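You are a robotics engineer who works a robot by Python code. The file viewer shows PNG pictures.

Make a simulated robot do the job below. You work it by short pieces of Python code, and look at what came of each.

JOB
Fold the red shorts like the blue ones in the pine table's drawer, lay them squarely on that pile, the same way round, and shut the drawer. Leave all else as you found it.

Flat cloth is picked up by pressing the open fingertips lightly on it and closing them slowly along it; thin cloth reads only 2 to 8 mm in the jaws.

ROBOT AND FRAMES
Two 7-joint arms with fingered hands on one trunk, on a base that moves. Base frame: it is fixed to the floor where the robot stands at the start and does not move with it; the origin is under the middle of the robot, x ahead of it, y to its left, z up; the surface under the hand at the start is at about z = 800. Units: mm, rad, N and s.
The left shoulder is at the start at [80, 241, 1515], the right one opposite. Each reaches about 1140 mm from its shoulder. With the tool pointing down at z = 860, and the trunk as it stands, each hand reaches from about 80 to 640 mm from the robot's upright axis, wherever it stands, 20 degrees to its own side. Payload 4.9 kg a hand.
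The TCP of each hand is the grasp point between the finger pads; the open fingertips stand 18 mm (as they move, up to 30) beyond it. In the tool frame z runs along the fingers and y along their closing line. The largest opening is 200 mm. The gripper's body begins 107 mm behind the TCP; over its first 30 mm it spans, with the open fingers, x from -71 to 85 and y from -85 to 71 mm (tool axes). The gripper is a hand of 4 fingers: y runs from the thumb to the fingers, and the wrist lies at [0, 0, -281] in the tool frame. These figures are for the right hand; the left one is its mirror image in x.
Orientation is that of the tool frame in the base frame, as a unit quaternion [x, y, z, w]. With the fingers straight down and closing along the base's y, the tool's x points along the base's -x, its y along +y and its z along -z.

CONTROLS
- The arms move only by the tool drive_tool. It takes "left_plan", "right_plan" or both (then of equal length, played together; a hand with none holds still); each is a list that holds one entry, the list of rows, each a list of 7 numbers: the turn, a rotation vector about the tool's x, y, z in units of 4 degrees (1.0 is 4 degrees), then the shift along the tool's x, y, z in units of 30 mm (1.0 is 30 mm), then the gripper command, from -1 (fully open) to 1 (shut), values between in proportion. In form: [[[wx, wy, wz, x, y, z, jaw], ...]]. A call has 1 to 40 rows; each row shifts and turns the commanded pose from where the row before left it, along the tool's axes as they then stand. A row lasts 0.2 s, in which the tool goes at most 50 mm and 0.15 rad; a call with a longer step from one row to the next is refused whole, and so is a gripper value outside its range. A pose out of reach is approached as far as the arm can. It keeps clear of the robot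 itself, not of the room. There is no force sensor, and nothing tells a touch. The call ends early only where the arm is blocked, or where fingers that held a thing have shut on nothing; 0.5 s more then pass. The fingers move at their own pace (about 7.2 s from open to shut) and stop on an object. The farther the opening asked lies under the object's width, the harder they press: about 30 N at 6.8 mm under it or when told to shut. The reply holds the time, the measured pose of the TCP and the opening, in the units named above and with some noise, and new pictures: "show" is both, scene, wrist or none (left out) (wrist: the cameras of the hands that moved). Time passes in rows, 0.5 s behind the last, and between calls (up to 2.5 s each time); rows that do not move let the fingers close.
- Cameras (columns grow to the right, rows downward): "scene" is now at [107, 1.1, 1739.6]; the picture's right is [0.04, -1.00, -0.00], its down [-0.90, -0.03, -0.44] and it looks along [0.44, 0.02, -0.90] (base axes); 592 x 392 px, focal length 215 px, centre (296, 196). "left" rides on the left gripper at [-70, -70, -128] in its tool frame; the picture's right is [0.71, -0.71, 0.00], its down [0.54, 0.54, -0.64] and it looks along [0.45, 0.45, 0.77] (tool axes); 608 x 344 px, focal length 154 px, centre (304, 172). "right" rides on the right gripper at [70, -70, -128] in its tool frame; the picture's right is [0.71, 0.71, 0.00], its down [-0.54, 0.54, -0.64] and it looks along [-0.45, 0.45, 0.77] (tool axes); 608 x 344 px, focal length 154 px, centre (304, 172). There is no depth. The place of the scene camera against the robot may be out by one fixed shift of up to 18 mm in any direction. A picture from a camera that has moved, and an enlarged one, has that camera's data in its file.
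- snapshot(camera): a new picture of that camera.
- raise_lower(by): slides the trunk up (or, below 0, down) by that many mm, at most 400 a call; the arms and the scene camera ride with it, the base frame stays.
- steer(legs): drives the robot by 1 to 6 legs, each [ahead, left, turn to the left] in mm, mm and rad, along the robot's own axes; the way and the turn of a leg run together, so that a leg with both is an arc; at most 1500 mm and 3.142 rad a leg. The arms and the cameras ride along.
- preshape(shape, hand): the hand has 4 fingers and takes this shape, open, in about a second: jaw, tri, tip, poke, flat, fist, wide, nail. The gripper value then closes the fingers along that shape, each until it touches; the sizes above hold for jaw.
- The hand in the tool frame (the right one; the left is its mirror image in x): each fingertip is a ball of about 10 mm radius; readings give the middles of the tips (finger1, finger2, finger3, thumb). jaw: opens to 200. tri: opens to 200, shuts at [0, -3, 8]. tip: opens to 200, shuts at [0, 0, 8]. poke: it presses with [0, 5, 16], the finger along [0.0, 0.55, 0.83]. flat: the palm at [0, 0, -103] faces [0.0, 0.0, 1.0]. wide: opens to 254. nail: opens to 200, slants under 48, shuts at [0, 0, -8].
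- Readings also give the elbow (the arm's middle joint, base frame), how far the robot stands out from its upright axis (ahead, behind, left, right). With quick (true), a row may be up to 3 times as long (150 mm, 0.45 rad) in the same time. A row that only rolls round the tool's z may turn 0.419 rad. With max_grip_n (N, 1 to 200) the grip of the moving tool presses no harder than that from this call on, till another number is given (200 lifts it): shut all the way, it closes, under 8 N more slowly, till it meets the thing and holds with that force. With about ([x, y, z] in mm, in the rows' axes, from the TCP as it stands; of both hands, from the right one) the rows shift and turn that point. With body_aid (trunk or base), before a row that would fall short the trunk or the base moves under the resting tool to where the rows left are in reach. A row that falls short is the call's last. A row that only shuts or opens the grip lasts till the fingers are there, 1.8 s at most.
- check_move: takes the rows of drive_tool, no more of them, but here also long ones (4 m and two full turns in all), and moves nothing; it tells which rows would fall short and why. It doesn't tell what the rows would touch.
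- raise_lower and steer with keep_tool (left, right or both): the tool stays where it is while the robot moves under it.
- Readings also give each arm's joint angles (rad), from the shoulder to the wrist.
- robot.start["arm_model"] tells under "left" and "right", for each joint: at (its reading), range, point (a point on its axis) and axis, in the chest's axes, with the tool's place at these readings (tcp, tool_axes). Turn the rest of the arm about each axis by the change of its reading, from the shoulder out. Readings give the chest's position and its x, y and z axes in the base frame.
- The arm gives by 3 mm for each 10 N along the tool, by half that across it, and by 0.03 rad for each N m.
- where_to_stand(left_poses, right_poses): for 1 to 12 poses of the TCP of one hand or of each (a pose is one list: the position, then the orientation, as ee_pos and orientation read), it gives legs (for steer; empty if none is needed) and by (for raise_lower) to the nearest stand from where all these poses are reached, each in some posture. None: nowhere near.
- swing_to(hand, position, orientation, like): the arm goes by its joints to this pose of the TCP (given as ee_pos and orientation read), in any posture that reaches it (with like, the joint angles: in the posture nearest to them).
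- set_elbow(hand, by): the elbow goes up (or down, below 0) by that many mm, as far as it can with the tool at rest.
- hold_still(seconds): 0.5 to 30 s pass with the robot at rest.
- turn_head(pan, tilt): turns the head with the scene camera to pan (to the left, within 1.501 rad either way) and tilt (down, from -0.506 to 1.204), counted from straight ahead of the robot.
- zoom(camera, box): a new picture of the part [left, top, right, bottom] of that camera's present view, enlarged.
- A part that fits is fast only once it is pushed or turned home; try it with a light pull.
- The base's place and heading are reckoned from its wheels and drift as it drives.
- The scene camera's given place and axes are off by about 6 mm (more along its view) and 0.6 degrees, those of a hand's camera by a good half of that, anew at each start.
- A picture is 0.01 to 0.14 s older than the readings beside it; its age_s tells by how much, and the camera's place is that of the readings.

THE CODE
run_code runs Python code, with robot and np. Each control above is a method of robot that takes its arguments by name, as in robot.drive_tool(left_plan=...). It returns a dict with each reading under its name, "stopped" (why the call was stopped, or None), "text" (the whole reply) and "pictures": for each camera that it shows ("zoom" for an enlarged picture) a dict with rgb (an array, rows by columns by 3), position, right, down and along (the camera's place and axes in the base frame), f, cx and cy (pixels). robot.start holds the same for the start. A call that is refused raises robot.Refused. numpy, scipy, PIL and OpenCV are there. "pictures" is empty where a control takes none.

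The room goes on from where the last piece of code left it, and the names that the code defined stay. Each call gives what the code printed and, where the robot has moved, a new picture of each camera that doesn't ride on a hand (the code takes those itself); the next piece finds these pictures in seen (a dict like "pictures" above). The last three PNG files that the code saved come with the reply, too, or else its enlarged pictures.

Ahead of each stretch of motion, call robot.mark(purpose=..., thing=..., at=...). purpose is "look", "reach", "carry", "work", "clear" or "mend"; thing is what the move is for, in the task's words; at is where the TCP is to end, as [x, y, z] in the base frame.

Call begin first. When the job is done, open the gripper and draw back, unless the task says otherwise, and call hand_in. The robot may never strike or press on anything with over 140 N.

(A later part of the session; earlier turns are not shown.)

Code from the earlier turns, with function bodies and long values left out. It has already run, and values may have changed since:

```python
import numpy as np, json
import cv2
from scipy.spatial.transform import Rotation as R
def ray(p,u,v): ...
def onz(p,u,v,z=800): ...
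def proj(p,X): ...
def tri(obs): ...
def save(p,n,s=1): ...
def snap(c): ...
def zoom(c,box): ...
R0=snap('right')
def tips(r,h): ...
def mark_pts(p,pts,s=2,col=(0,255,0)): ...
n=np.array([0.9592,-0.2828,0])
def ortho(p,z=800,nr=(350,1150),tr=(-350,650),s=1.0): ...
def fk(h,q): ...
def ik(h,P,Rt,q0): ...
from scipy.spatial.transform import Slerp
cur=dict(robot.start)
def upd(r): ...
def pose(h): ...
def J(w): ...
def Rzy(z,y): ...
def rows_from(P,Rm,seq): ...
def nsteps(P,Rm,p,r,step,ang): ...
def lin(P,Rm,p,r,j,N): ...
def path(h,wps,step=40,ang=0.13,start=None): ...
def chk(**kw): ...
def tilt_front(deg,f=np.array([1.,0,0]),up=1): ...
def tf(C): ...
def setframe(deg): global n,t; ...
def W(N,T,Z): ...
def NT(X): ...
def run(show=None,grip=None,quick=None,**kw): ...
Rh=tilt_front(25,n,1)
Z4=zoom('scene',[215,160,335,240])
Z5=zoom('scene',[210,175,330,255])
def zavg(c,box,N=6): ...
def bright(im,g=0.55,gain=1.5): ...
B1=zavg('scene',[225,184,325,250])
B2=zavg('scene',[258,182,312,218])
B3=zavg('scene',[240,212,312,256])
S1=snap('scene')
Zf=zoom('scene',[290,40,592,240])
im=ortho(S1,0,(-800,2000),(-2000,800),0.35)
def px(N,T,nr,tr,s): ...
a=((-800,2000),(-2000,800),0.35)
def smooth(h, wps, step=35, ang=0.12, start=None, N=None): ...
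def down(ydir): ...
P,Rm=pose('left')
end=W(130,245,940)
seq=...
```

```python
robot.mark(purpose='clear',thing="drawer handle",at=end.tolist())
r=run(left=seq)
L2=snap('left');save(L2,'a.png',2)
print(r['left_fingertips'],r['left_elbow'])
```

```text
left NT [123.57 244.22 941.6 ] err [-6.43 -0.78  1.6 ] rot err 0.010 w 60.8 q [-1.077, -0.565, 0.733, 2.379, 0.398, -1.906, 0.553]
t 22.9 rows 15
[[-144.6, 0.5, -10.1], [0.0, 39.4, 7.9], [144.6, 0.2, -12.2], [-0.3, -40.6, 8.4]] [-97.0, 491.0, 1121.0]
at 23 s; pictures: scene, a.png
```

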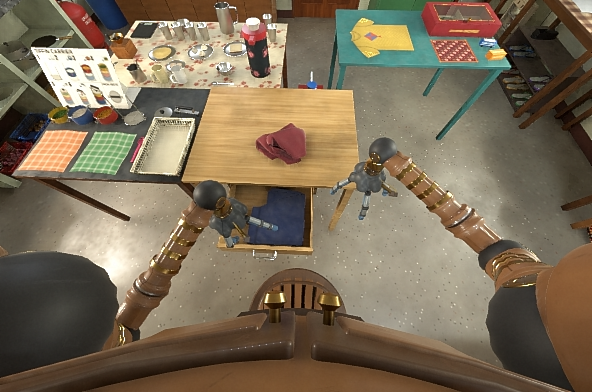

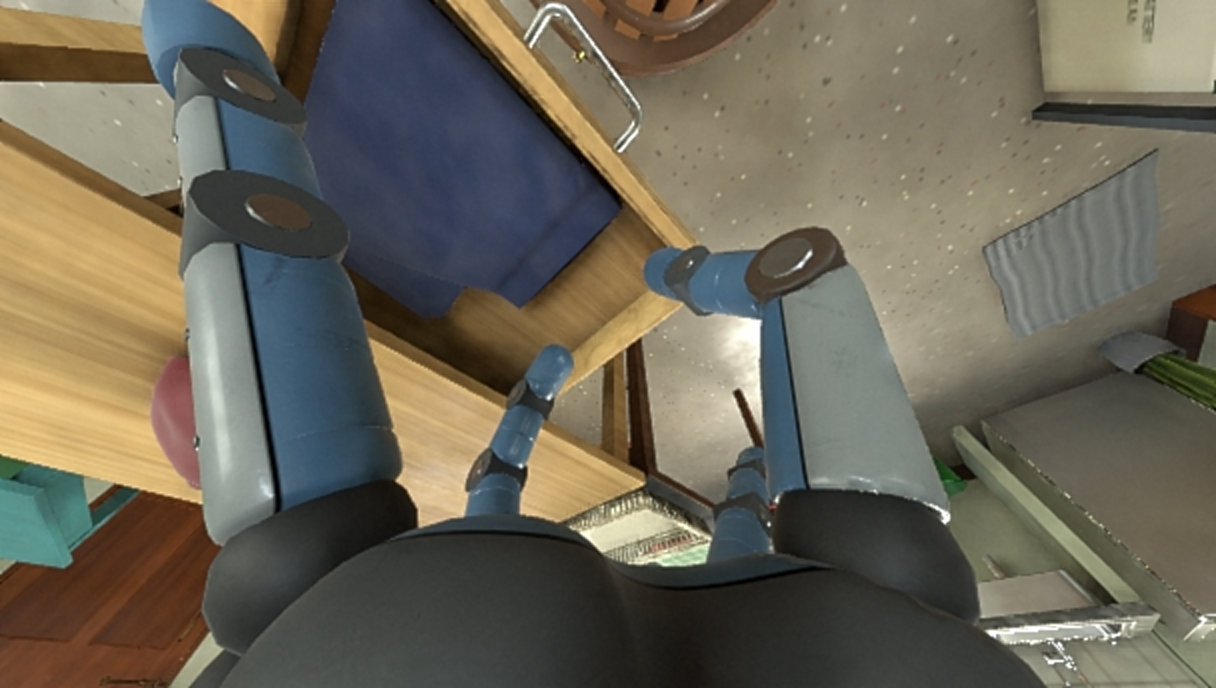

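```python
L2z=zavg('left',[150,60,340,168]);save(bright(L2z['rgb']),'a.png',2)
L2y=zavg('left',[150,0,340,108]);save(bright(L2y['rgb']),'b.png',2)
for nm,(a,b) in dict(wn=((364,670),(622,208)),wf=((421,310),(521,307)),hem1=((575,152),(443,317))).items():
    X,e=tri([(Z5,a[0]/2,a[1]/2),(L2,b[0]/2,b[1]/2)]);print(nm,NT(X),e)
print(NT(onz(L2,622/2,150/2,731)),NT(onz(L2,550/2,8/2,731)),NT(onz(L2,636/2,115/2,731)))
```

```text
wn [124.25 265.2  669.41] [array([-1.1,  0.1]), array([-0.4, -0.2])]
wf [309.14 253.05 705.64] [array([-0., -0.]), array([-0., -0.])]
hem1 [412.72 182.77 695.33] [array([-0.3, -0.2]), array([-0.1, -0.1])]
[ 77.39 214.62 731.  ] [ 52.6  110.01 731.  ] [ 50.37 204.27 731.  ]
at 23 s; pictures: a.png, b.png
```

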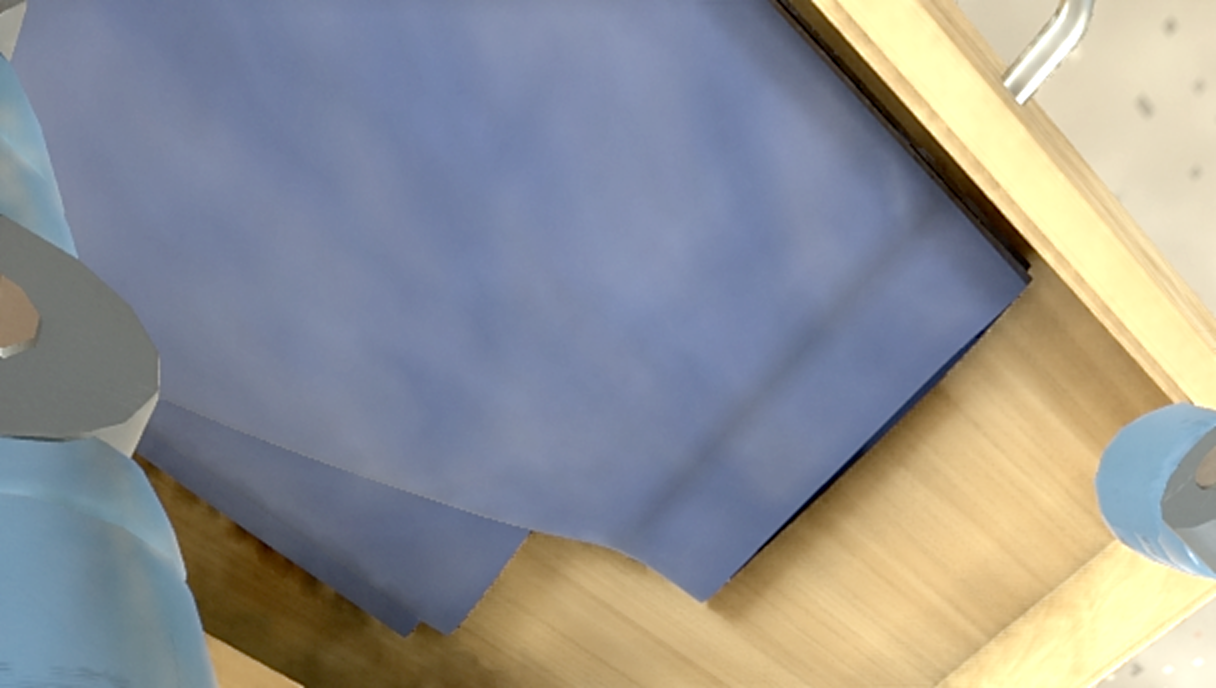

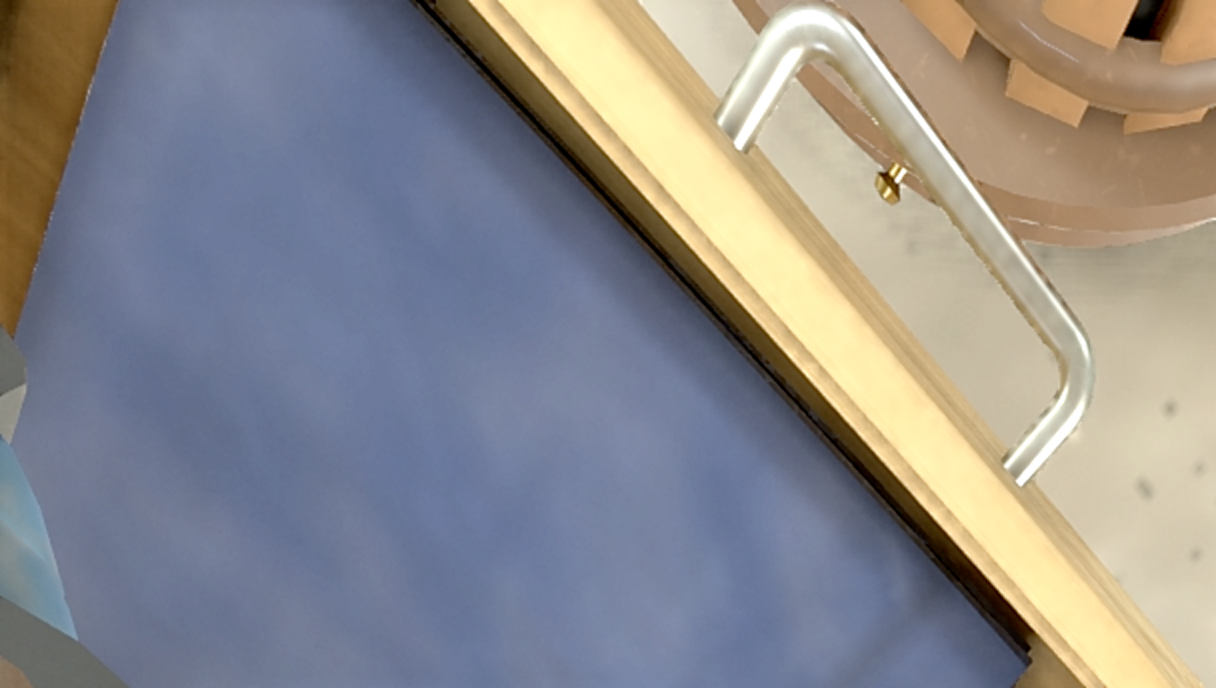

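```python
def leg(fr,to):
    # fr,to: (x,y,heading) base frame
    dth=to[2]-fr[2];d=np.array(to[:2])-np.array(fr[:2]);a=fr[2]+dth/2
    k=1 if abs(dth)<1e-3 else (dth/2)/np.sin(dth/2)
    return [float(k*(d[0]*np.cos(a)+d[1]*np.sin(a))),float(k*(-d[0]*np.sin(a)+d[1]*np.cos(a))),float(dth)]
h0=np.arctan2(n[1],n[0])
A=cur['robot x, y, heading'];Bp=[*W(-110,-540,0)[:2],h0+0.35];Cp=[*W(740,-590,0)[:2],h0+np.pi/2]
legs=[leg(A,Bp),leg(Bp,Cp)];print(legs)
def sim_leg(fr,l,N=8):
    out=[];x,y,h=fr
    for i in range(N*10):
        h+=l[2]/N/20;x+=(l[0]*np.cos(h)-l[1]*np.sin(h))/N/10;y+=(l[0]*np.sin(h)+l[1]*np.cos(h))/N/10;h+=l[2]/N/20
        if i%10==9: out.append(NT(np.array([x,y,0]))[:2].round())
    return out
print(sim_leg(A,legs[0]),sim_leg(Bp,legs[1]))
robot.mark(purpose='reach',thing='red shorts',at=W(500,-230,940).tolist())
r=upd(robot.steer(legs=legs));print(r['text'])
```

```text
[[19.28688384496174, -560.525981930738, 0.34074731968090727], [475.20813410621645, -772.2350894573228, 1.2207963267948967]]
[array([-224.,  -65.]), array([-216., -134.]), array([-206., -204.]), array([-193., -272.]), array([-176., -341.]), array([-157., -408.]), array([-135., -474.]), array([-110., -540.])] [array([ -16., -603.]), array([  86., -652.]), array([ 195., -684.]), array([ 307., -699.]), array([ 420., -697.]), array([ 532., -678.]), array([ 639., -642.]), array([ 740., -590.])]
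time: 30.8
left_ee_pos: [391.3, -344.3, 941.4]
left_orientation: [0.138, 0.99, -0.001, 0.001]
left_gripper_width: 60.8
left_shape: tip
left_fingertips: [[-144.6, 0.5, -10.1], [0.0, 39.4, 7.9], [144.6, 0.2, -12.2], [-0.3, -40.6, 8.4]]
left_joint angles: [-1.08, -0.564, 0.733, 2.377, 0.389, -1.911, 0.555]
left_elbow: [104.0, -628.0, 1121.0]
right_ee_pos: [905.7, -300.0, 916.8]
right_orientation: [-0.607, 0.795, 0.0, -0.001]
right_gripper_width: 200.0
right_shape: jaw
right_fingertips: [[108.6, 0.4, 7.9], [-0.1, 109.3, 8.0], [-109.3, 0.5, 8.4], [-0.1, -109.7, 8.3]]
right_joint angles: [1.248, 0.754, -1.822, 1.953, 0.731, -1.682, -0.808]
right_elbow: [1078.0, -679.0, 1182.0]
trunk travel left (down, up): [-533.0, 307.0]
robot x, y, heading: [528.8, -749.9, 1.305]
stands out: [650.0, 300.0, 520.0, 600.0]
chest position: [529.2, -746.0, 1515.0]
chest axes: [[0.2645, 0.9644, -0.0018], [-0.9644, 0.2645, -0.0002], [0.0003, 0.0018, 1.0]]
head pan, tilt: [0.038, 1.115]
cut short: leg 2
at 31 s; pictures: scene
```

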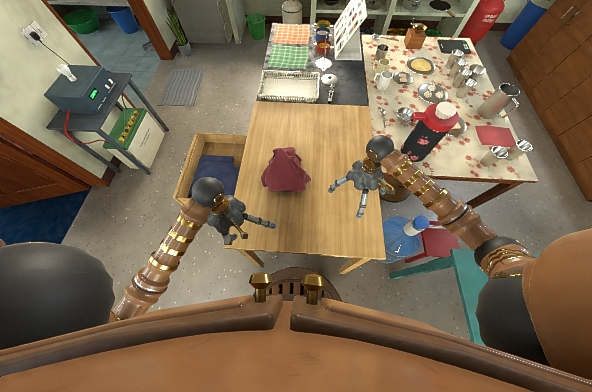

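```python
print(r['stopped'])
print({k:v for k,v in seen['scene'].items() if k!='rgb'})
S2=snap('scene');print({k:v for k,v in S2.items() if k!='rgb'})
save(S2,'a.png',2)
Z6=zoom('scene',[200,90,420,300]);save(Z6,'b.png',2)
save(snap('right'),'c.png',2)
print(NT(np.array([*cur['robot x, y, heading'][:2],0])))
```

```text
None
{'position': array([ 553.7, -646.1, 1739.7]), 'right': array([ 0.97, -0.23,  0.  ]), 'down': array([-0.2 , -0.88, -0.44]), 'along': array([ 0.1 ,  0.43, -0.9 ]), 'f': 215.0, 'cx': 296.0, 'cy': 196.0, 'age_s': 0.051}
{'position': array([ 553.7, -646.1, 1739.7]), 'right': array([ 0.97, -0.23,  0.  ]), 'down': array([-0.2 , -0.88, -0.44]), 'along': array([ 0.1 ,  0.43, -0.9 ]), 'f': 215.0, 'cx': 296.0, 'cy': 196.0, 'age_s': 0.051}
[ 715.02 -575.09    0.  ]
at 31 s; pictures: a.png, b.png, c.png
```

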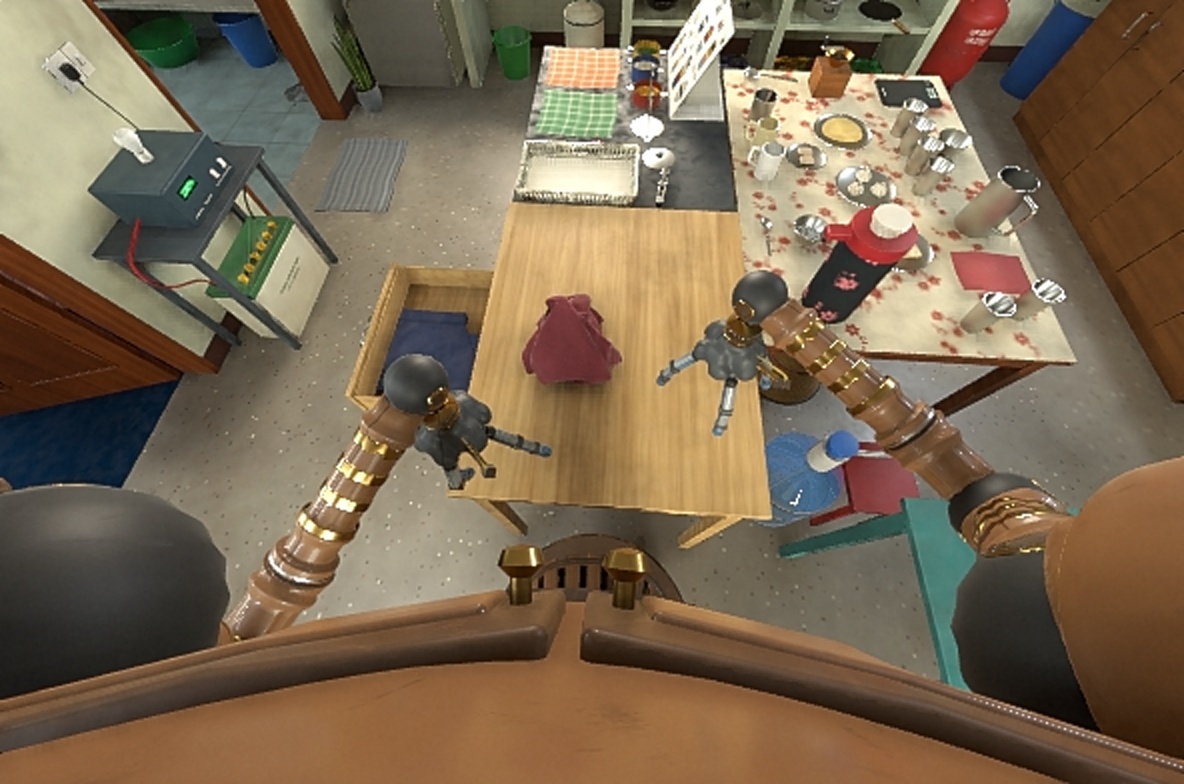

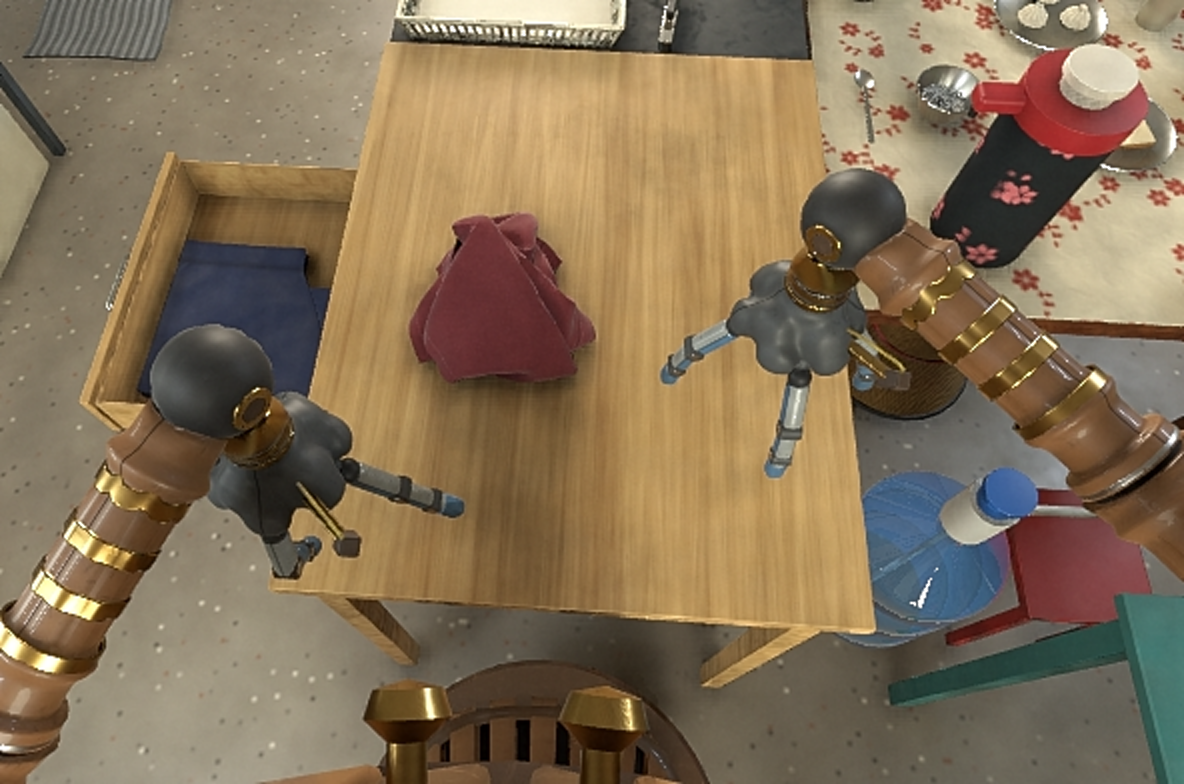

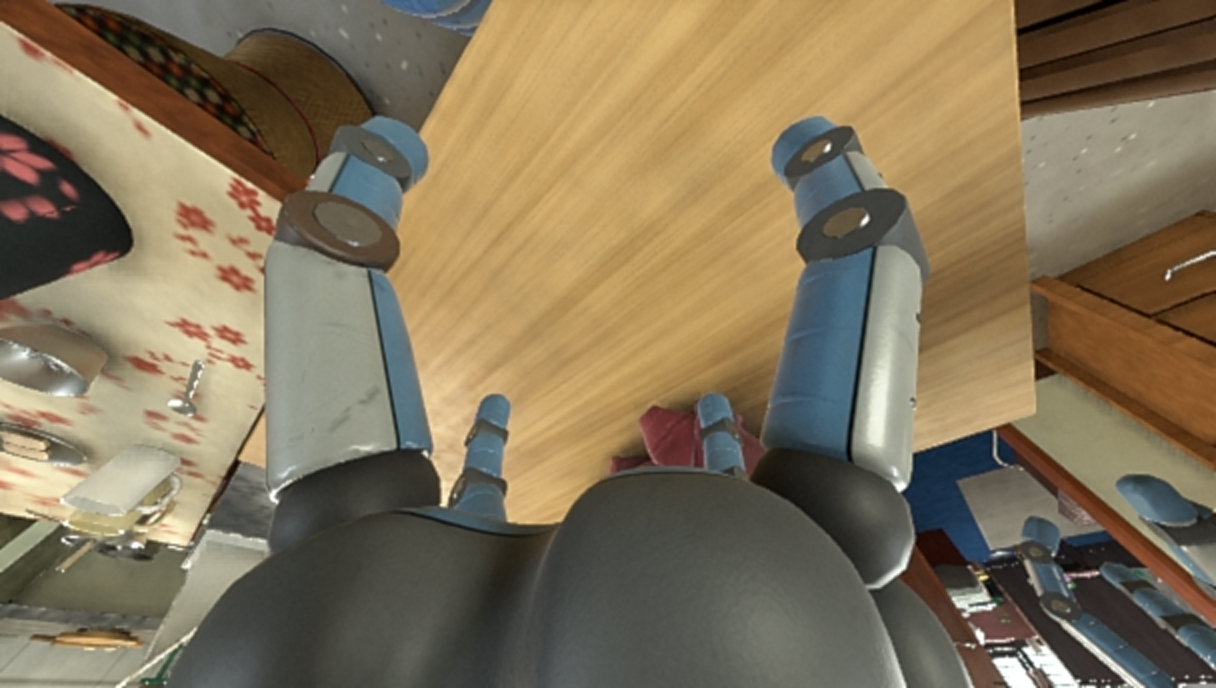

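```python
Zt=[zoom('scene',b) for b in ([245,92,305,132],[335,92,395,132],[355,232,415,272],[205,225,265,265])]
im=np.vstack([np.hstack([Zt[0]['rgb'],Zt[1]['rgb']]),np.hstack([Zt[3]['rgb'],Zt[2]['rgb']])]);save(im,'a.png')
Za=zoom('scene',[200,185,300,251]);Zb=zoom('scene',[315,155,415,221])
im=np.vstack([mark_pts(Za,tips(cur,'left'),2)[300:],mark_pts(Zb,tips(cur,'right'),2)[250:]]);save(im,'b.png')
print(proj(Za,tips(cur,'left'))*2-[0,300],proj(Zb,tips(cur,'right'))*2+[0,484-250])
R3=snap('right');L3=snap('left');save(L3,'c.png',2)
```

```text
[[879.38 204.24]
 [465.69  90.2 ]
 [-13.2  163.34]
 [426.61 324.7 ]] [[523.01 969.51]
 [196.8  679.88]
 [469.91 436.67]
 [798.01 700.14]]
at 31 s; pictures: a.png, b.png, c.png
```

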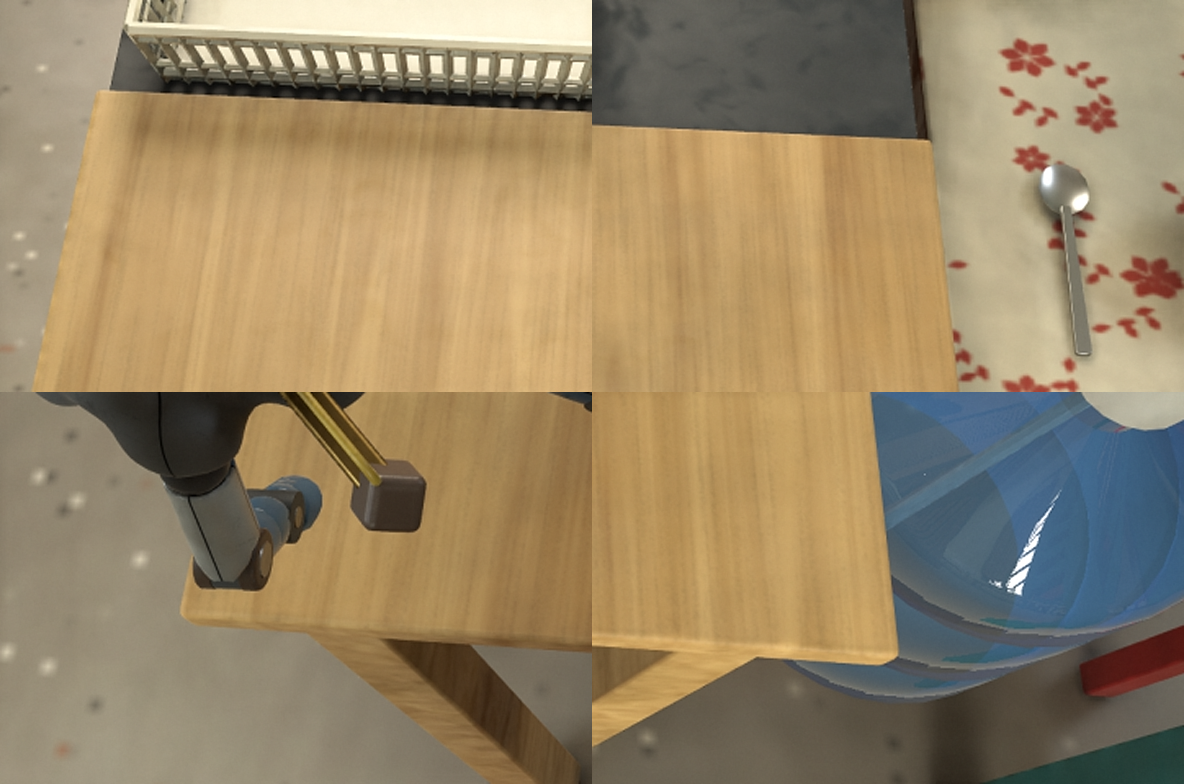

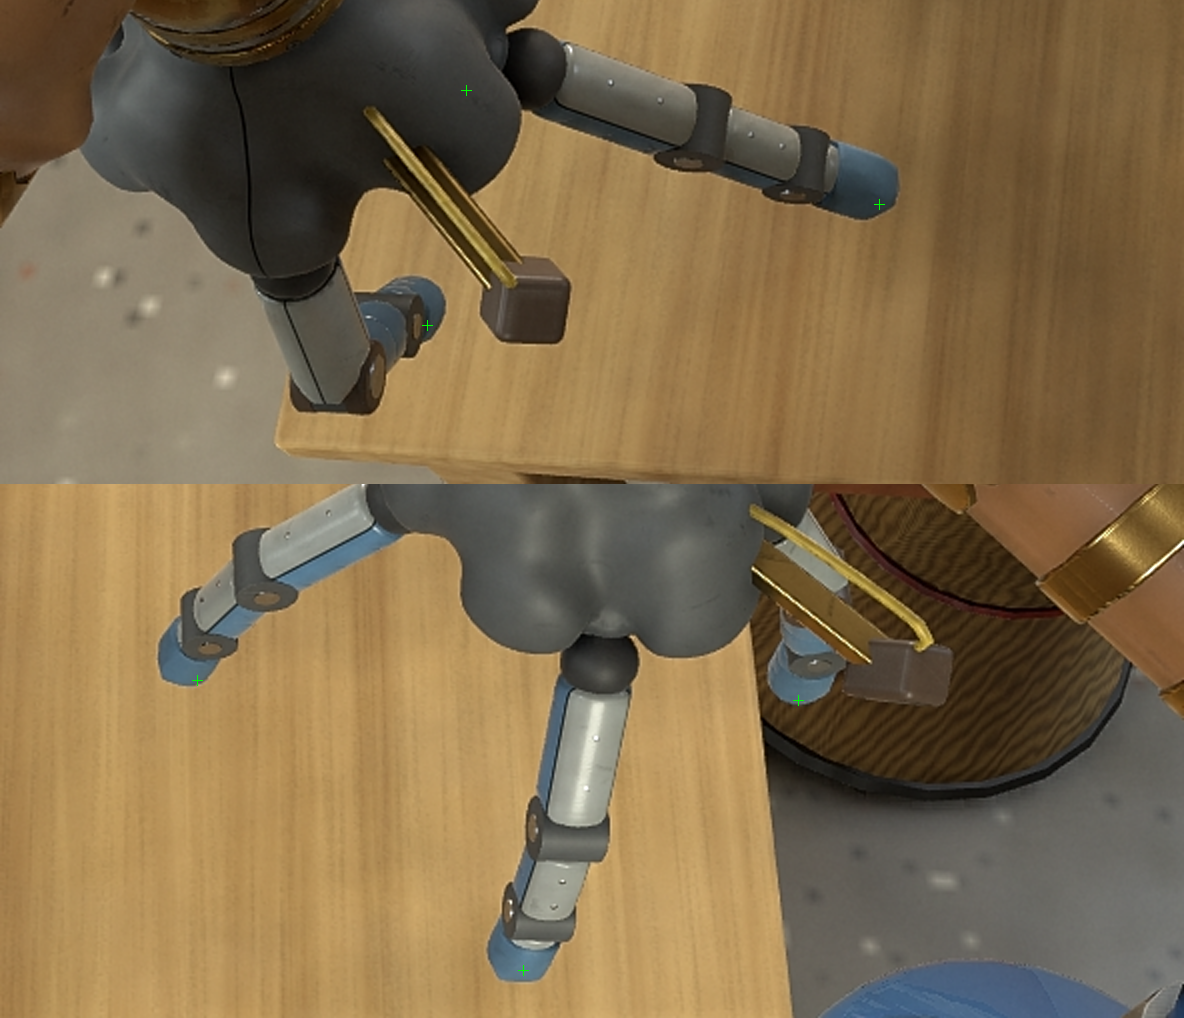

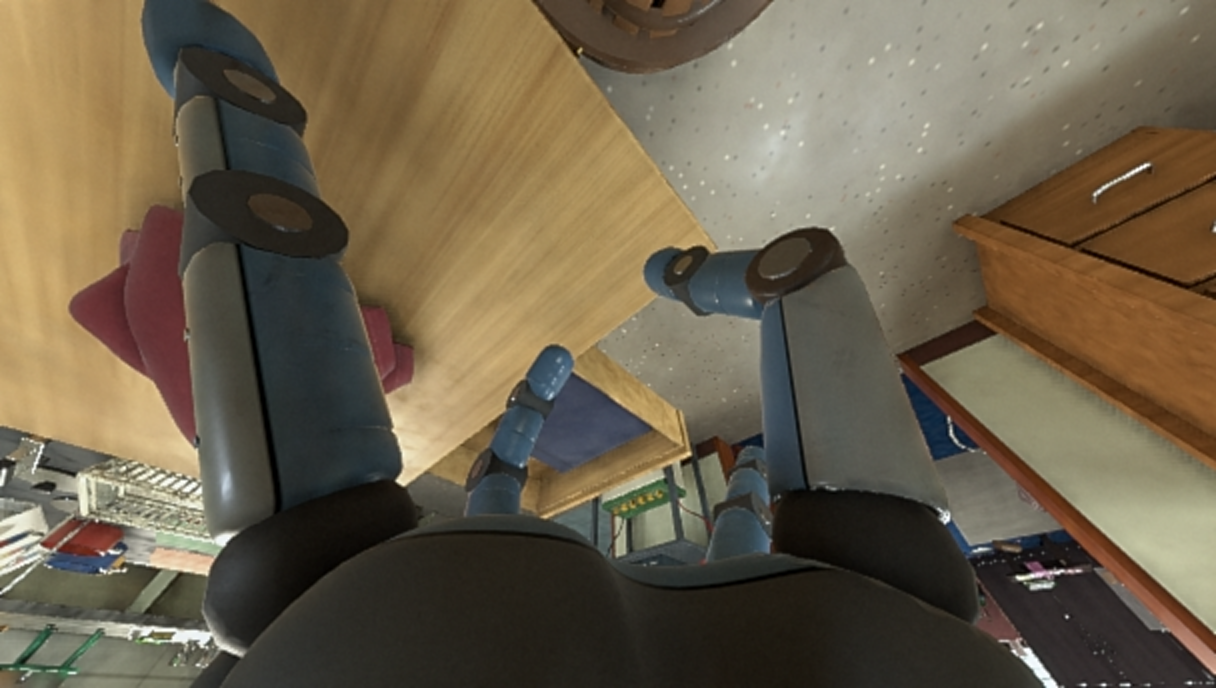

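```python
SOFF=2.2*S2['right']+7.3*S2['down'];print(SOFF)
def cor(p):
    p=dict(p);p['position']=np.array(p['position'],float)+SOFF;return p
C=[onz(cor(Zt[0]),96,91),onz(cor(Zt[3]),181,613-392),onz(cor(Zt[2]),898-592,650-392),onz(cor(Zt[1]),930-592,141)]
print(tf(C),[NT(c).round(1) for c in C],np.linalg.norm(C[0]-C[1]),np.linalg.norm(C[1]-C[2]),np.linalg.norm(C[2]-C[3]),np.linalg.norm(C[3]-C[0]))
for z in (795,800,805):
    print(z,'R',[NT(onz(R3,u/2,v/2,z)).round(1)[:2] for u,v in [(1035,412),(1015,0),(494,0),(425,128),(240,460)]])
    print(z,'L',[NT(onz(L3,u/2,v/2,z)).round(1)[:2] for u,v in [(535,0),(712,240),(650,302),(405,482),(0,427),(195,472)]])
Zc2=cor(zavg('scene',[250,135,325,205]));save(Zc2,'a.png',2)
save(zavg('right',[290,185,400,250]),'b.png',2)
```

```text
[ 0.65 -6.89 -3.2 ]
[-17.11 -16.84] [array([403.6, 617.4, 800. ]), array([ 387.7, -283.3,  800. ]), array([1087. , -294.5,  800. ]), array([1106.1,  608.1,  800. ])] 900.8197666352092 699.3419091178296 902.807992052135 702.5166754266266
795 R [array([ 399.4, -279.5]), array([ 893.3, -292.6]), array([1092.5,  -88.3]), array([1093.1,   -5.4]), array([1104. ,  612.6])]
795 L [array([ 601. , -290.2]), array([ 399.2, -284.6]), array([ 388.1, -202.2]), array([407.8, 377.6]), array([911.9, 638.9]), array([689.6, 608.7])]
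800 R [array([ 411.9, -276.1]), array([ 895.9, -288.9]), array([1091.1,  -88.7]), array([1091.7,   -7.4]), array([1102.4,  598.2])]
800 L [array([ 599.9, -290.2]), array([ 401.8, -284.8]), array([ 390.9, -203.9]), array([410.2, 365.4]), array([905.2, 621.9]), array([686.9, 592.3])]
805 R [array([ 424.4, -272.7]), array([ 898.5, -285.2]), array([1089.7,  -89.1]), array([1090.3,   -9.5]), array([1100.8,  583.8])]
805 L [array([ 598.9, -290.3]), array([ 404.4, -284.9]), array([ 393.7, -205.5]), array([412.6, 353.2]), array([898.5, 605. ]), array([684.2, 575.9])]
at 31 s; pictures: a.png, b.png
```

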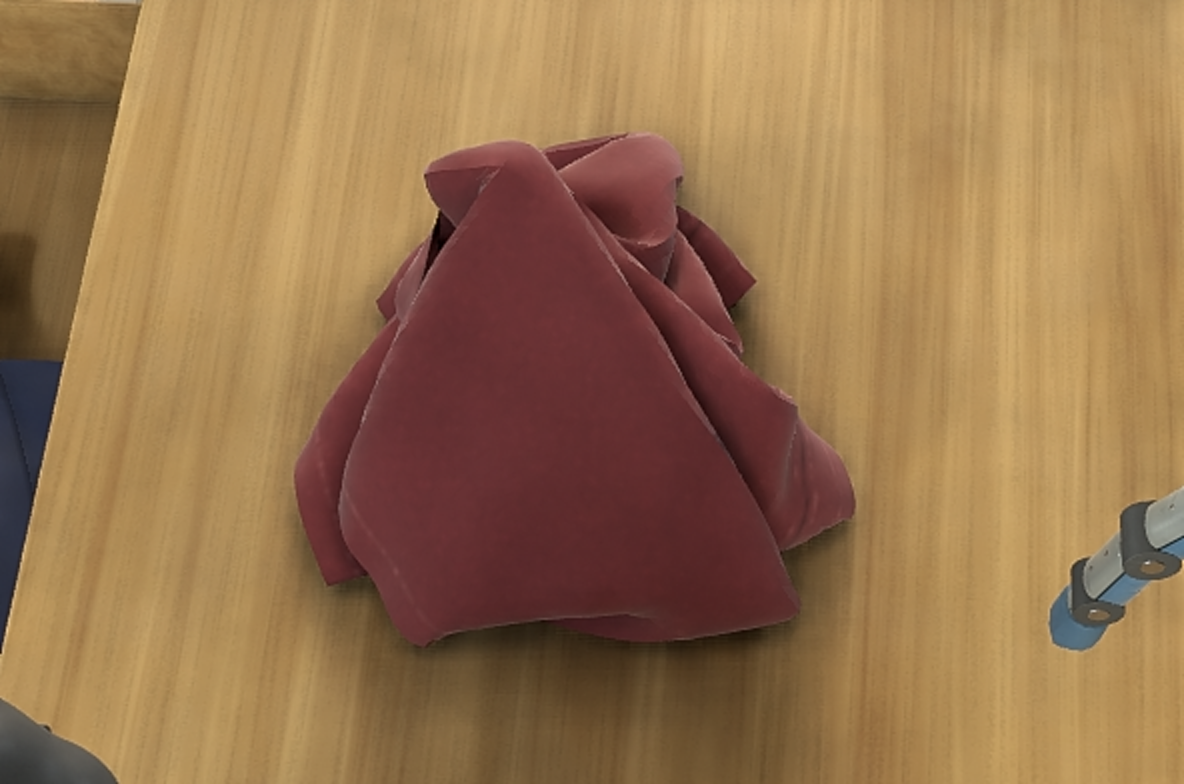

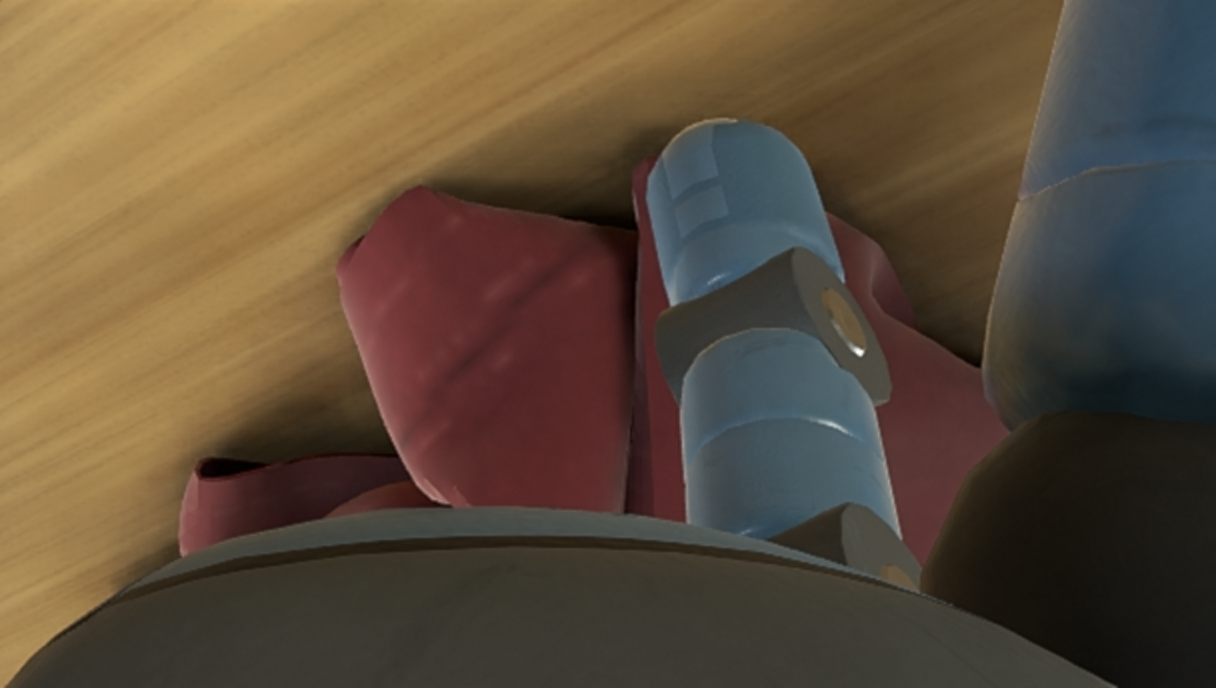

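```python
setframe(-17.0)
print([NT(c).round(1) for c in C],NT(np.array([*cur['robot x, y, heading'][:2],0])),np.degrees(cur['robot x, y, heading'][2]))
ax=np.array(cur['robot x, y, heading'][:2])
for p,uvs in ((R3,[(1020,116),(1216,88)]),):
  for u,v in uvs:
    o,d=ray(p,u/2,v/2);s=(ax-o[:2])@d[:2]/(d[:2]@d[:2]);X=o+s*d;print(np.linalg.norm(X[:2]-ax),X[2])
for u,v in [(900,172),(1000,135),(1100,108),(1216,92)]:
    o,d=ray(R0,u/2,v/2);s=(-o[:2])@d[:2]/(d[:2]@d[:2]);X=o+s*d;print('R0',np.linalg.norm(X[:2]),X[2])
Rz=zavg('right',[290,185,400,250])
for nm,a,b in [('waist tip',(855,510),(420,188)),('waist tip2',(845,462),(338,268)),('corner2',(755,282),(200,461))]:
    X,e=tri([(Zc2,a[0]/2,a[1]/2),(Rz,b[0]/2,b[1]/2)]);print(nm,NT(X),e)
Zd=cor(zavg('scene',[285,145,320,190]));save(bright(Zd['rgb'],.7,1.5),'a.png',2)
Ze=zavg('right',[295,212,340,245]);save(bright(Ze['rgb'],.7,1.5),'b.png',2)
```

```text
[array([392.8, 624.3, 800. ]), array([ 392.6, -276.5,  800. ]), array([1091.9, -275.5,  800. ]), array([1095.3,  627.3,  800. ])] [ 724.94 -562.53    0.  ] 74.77099226457243
136.37566621473013 543.1200538280573
107.25332128168323 684.0462625193063
R0 222.85382701186836 453.0022562040915
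R0 156.20701473978554 541.1555471648712
R0 122.88232942057634 616.0995700705419
R0 108.11540758816835 686.363344587857
waist tip [760.02  81.33 799.45] [array([-0.4,  2.9]), array([-3.6,  4. ])]
waist tip2 [754.9  108.05 803.13] [array([ 0.3, -1.1]), array([ 1.6, -1.6])]
corner2 [708.14 200.83 801.18] [array([-0.8,  2.5]), array([-3.2,  2.9])]
at 31 s; pictures: a.png, b.png
```

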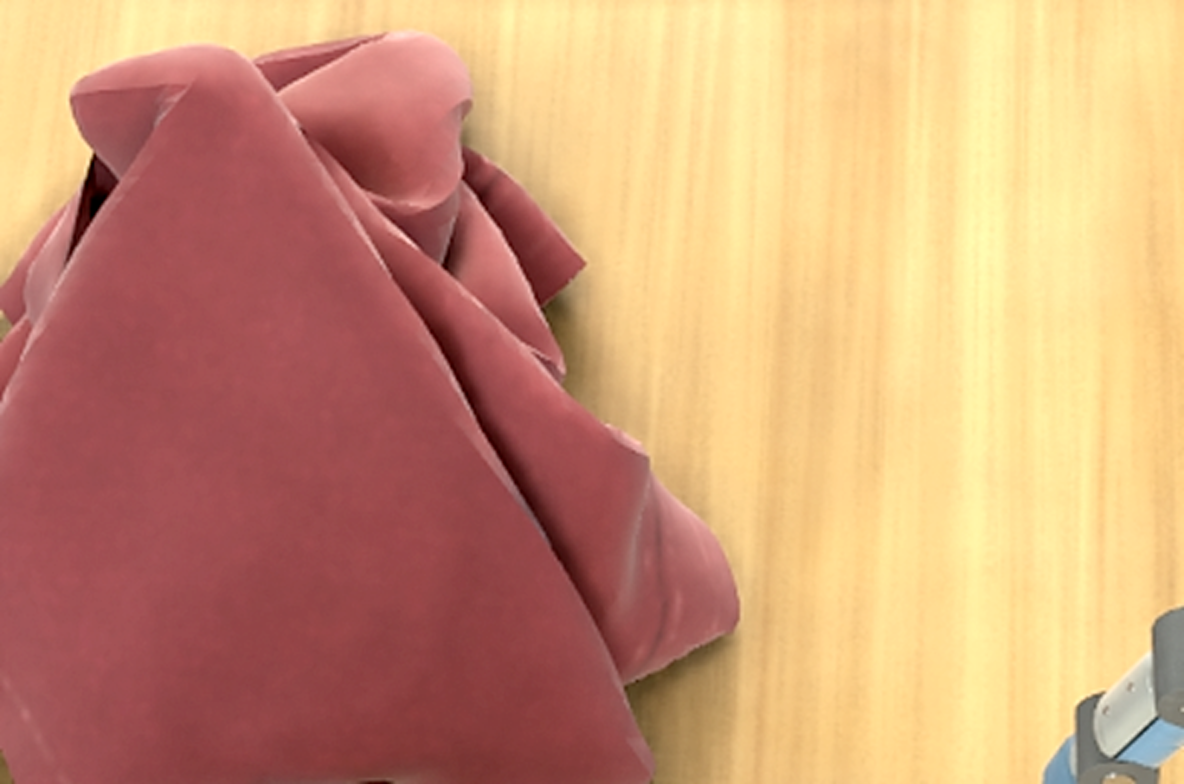

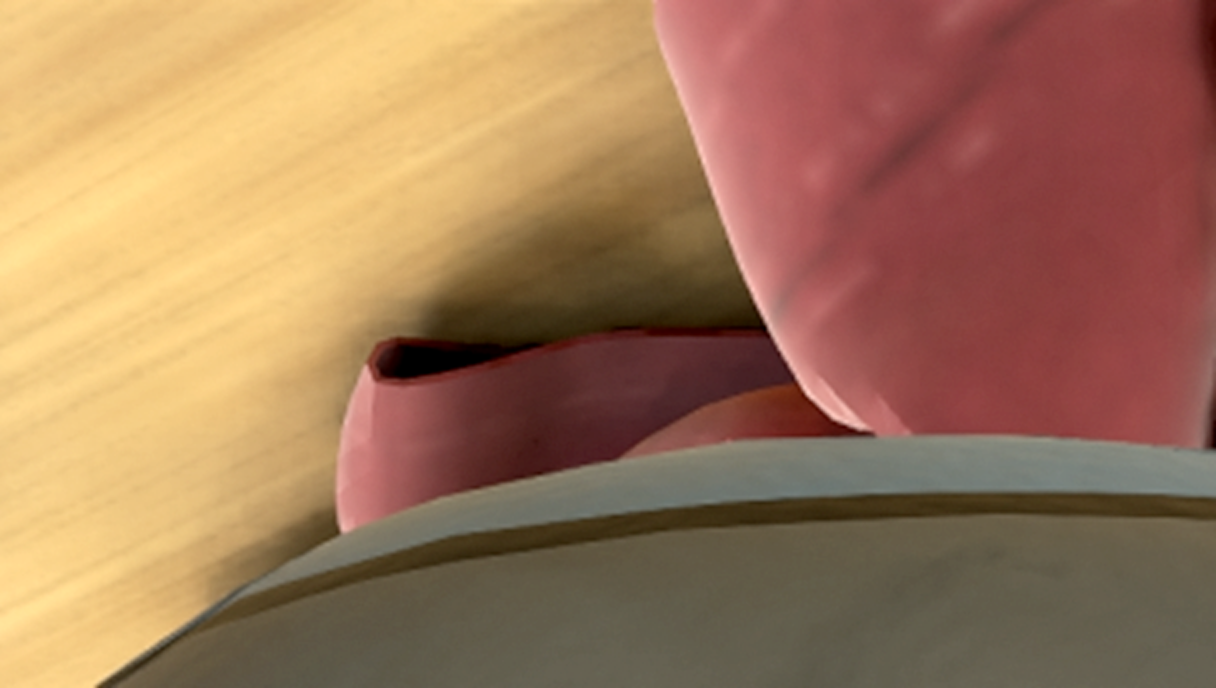

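```python
h0=np.arctan2(n[1],n[0])
l=leg(cur['robot x, y, heading'],[*W(738,-478,0)[:2],h0+np.pi/2]);print(l)
robot.mark(purpose='reach',thing='red shorts',at=W(750,95,815).tolist())
r=upd(robot.steer(legs=[l]));print(r['stopped'],r['text'].splitlines()[-1],NT(np.array([*cur['robot x, y, heading'][:2],0])),np.degrees(cur['robot x, y, heading'][2]))
print(NT(pose('right')[0]),NT(pose('left')[0]))
Zc3=cor(zavg('scene',[245,150,335,220]));save(Zc3,'a.png',2)
R4=zavg('right',[230,130,410,250]);save(bright(R4['rgb'],.7,1.5),'b.png',2)
L4=zavg('left',[0,60,240,240]);save(bright(L4['rgb'],.7,1.5),'c.png',2)
```

```text
[84.3182631943525, -14.361810547224266, -0.030909646044139594]
None head pan, tilt: [0.037, 1.115] [ 741.11 -475.5     0.  ] 72.93752732015379
[983.77  56.49 916.  ] [ 499.68 -121.93  941.3 ]
at 33 s; pictures: scene, a.png, b.png, c.png
```

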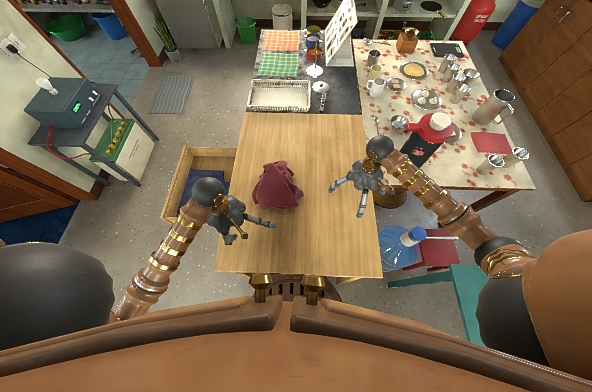

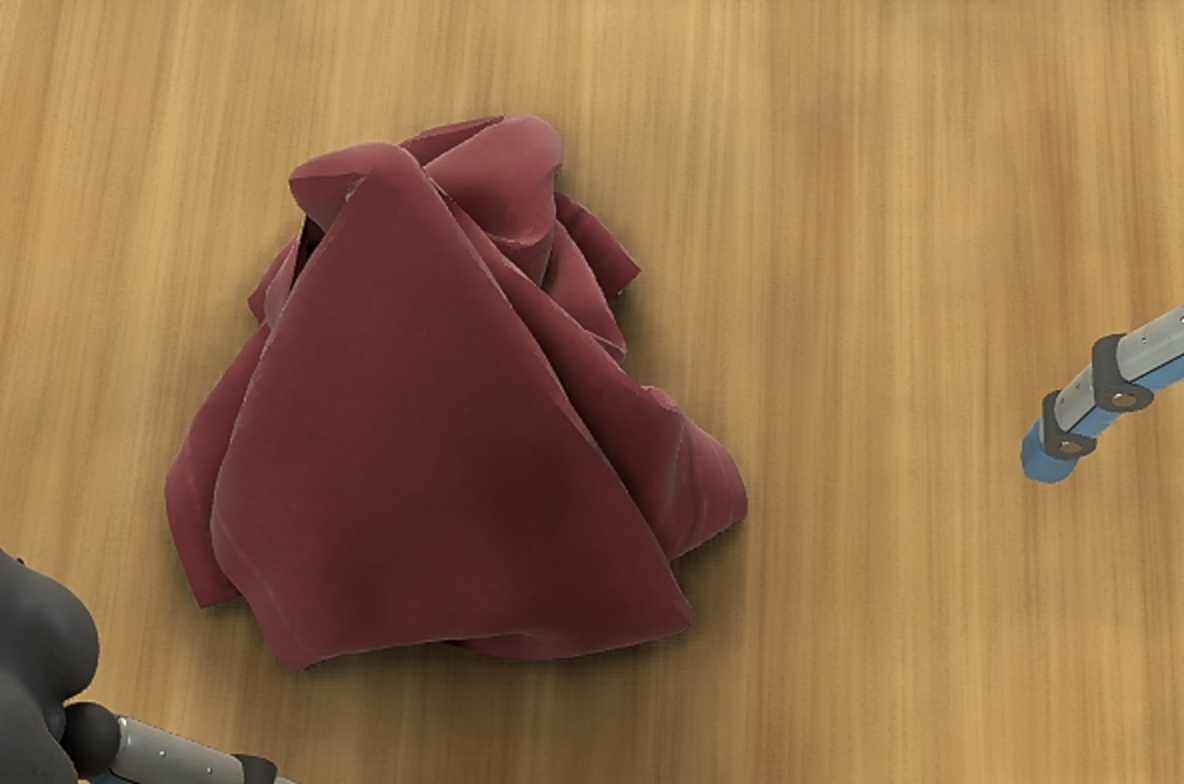

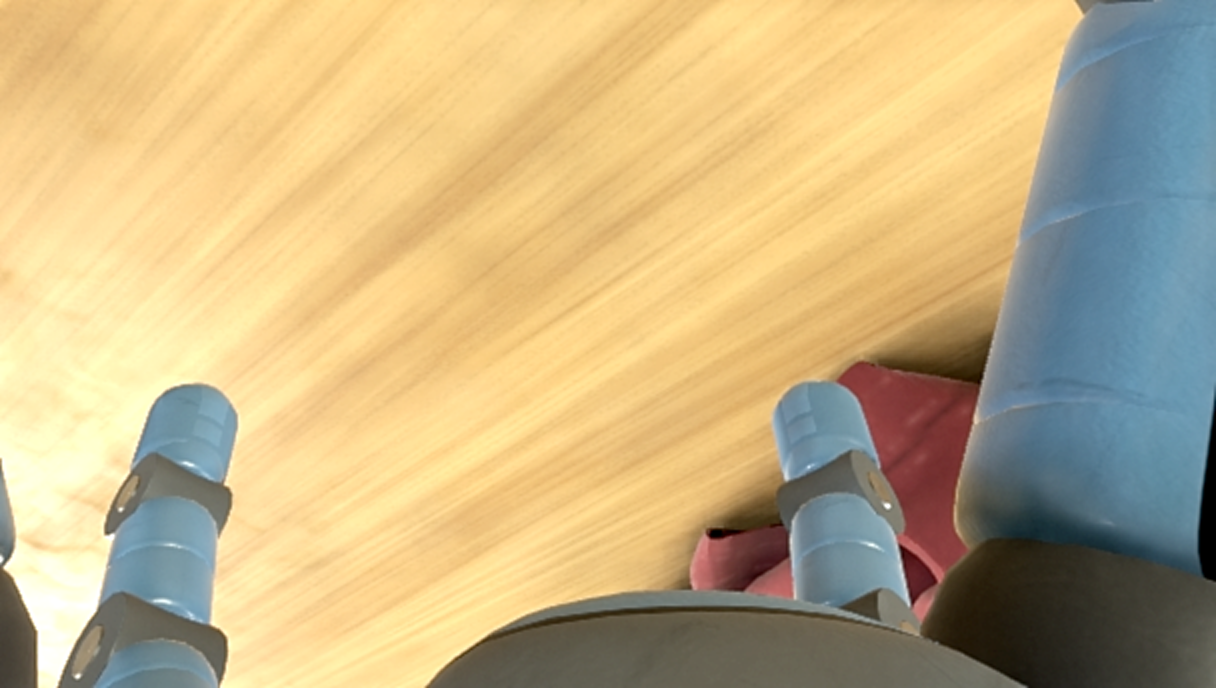

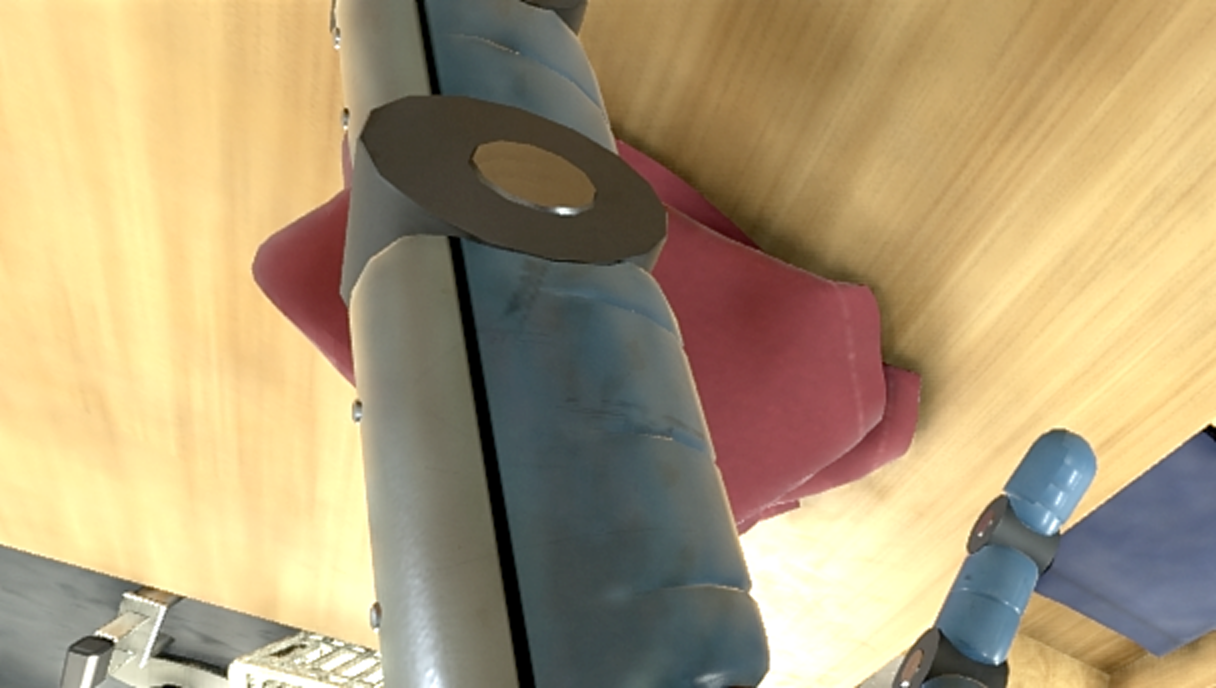

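```python
print(tri([(Zc3,290/2,180/2),(Zc2,425/2,175/2)])[0][2], tri([(Zc3,692/2,620/2),(Zc2,800/2,608/2)])[0][2])
Rr=down(-n)
P,Rm=pose('right')
tgt=W(805,115,920)
seq=lin(P,Rm,tgt,Rr,J(80),14)
robot.mark(purpose='reach',thing='red shorts',at=W(750,95,815).tolist())
r=run(right=seq)
R5=zavg('right',[170,110,440,262]);save(bright(R5['rgb'],.7,1.5),'a.png',2)
save(snap('right'),'b.png',2);print(r['right_fingertips'])
```

```text
905.1704938070806 826.9290275154378
right NT [803.87 114.43 920.6 ] err [-1.13 -0.57  0.6 ] rot err 0.002 w 79.6 q [0.679, 0.703, -1.534, 1.728, 0.712, -1.712, -0.604]
t 36.5 rows 14
[[49.3, -0.5, 8.0], [-0.5, 49.0, 8.2], [-49.2, 0.0, 7.7], [-0.1, -49.3, 7.8]]
at 37 s; pictures: scene, a.png, b.png
```

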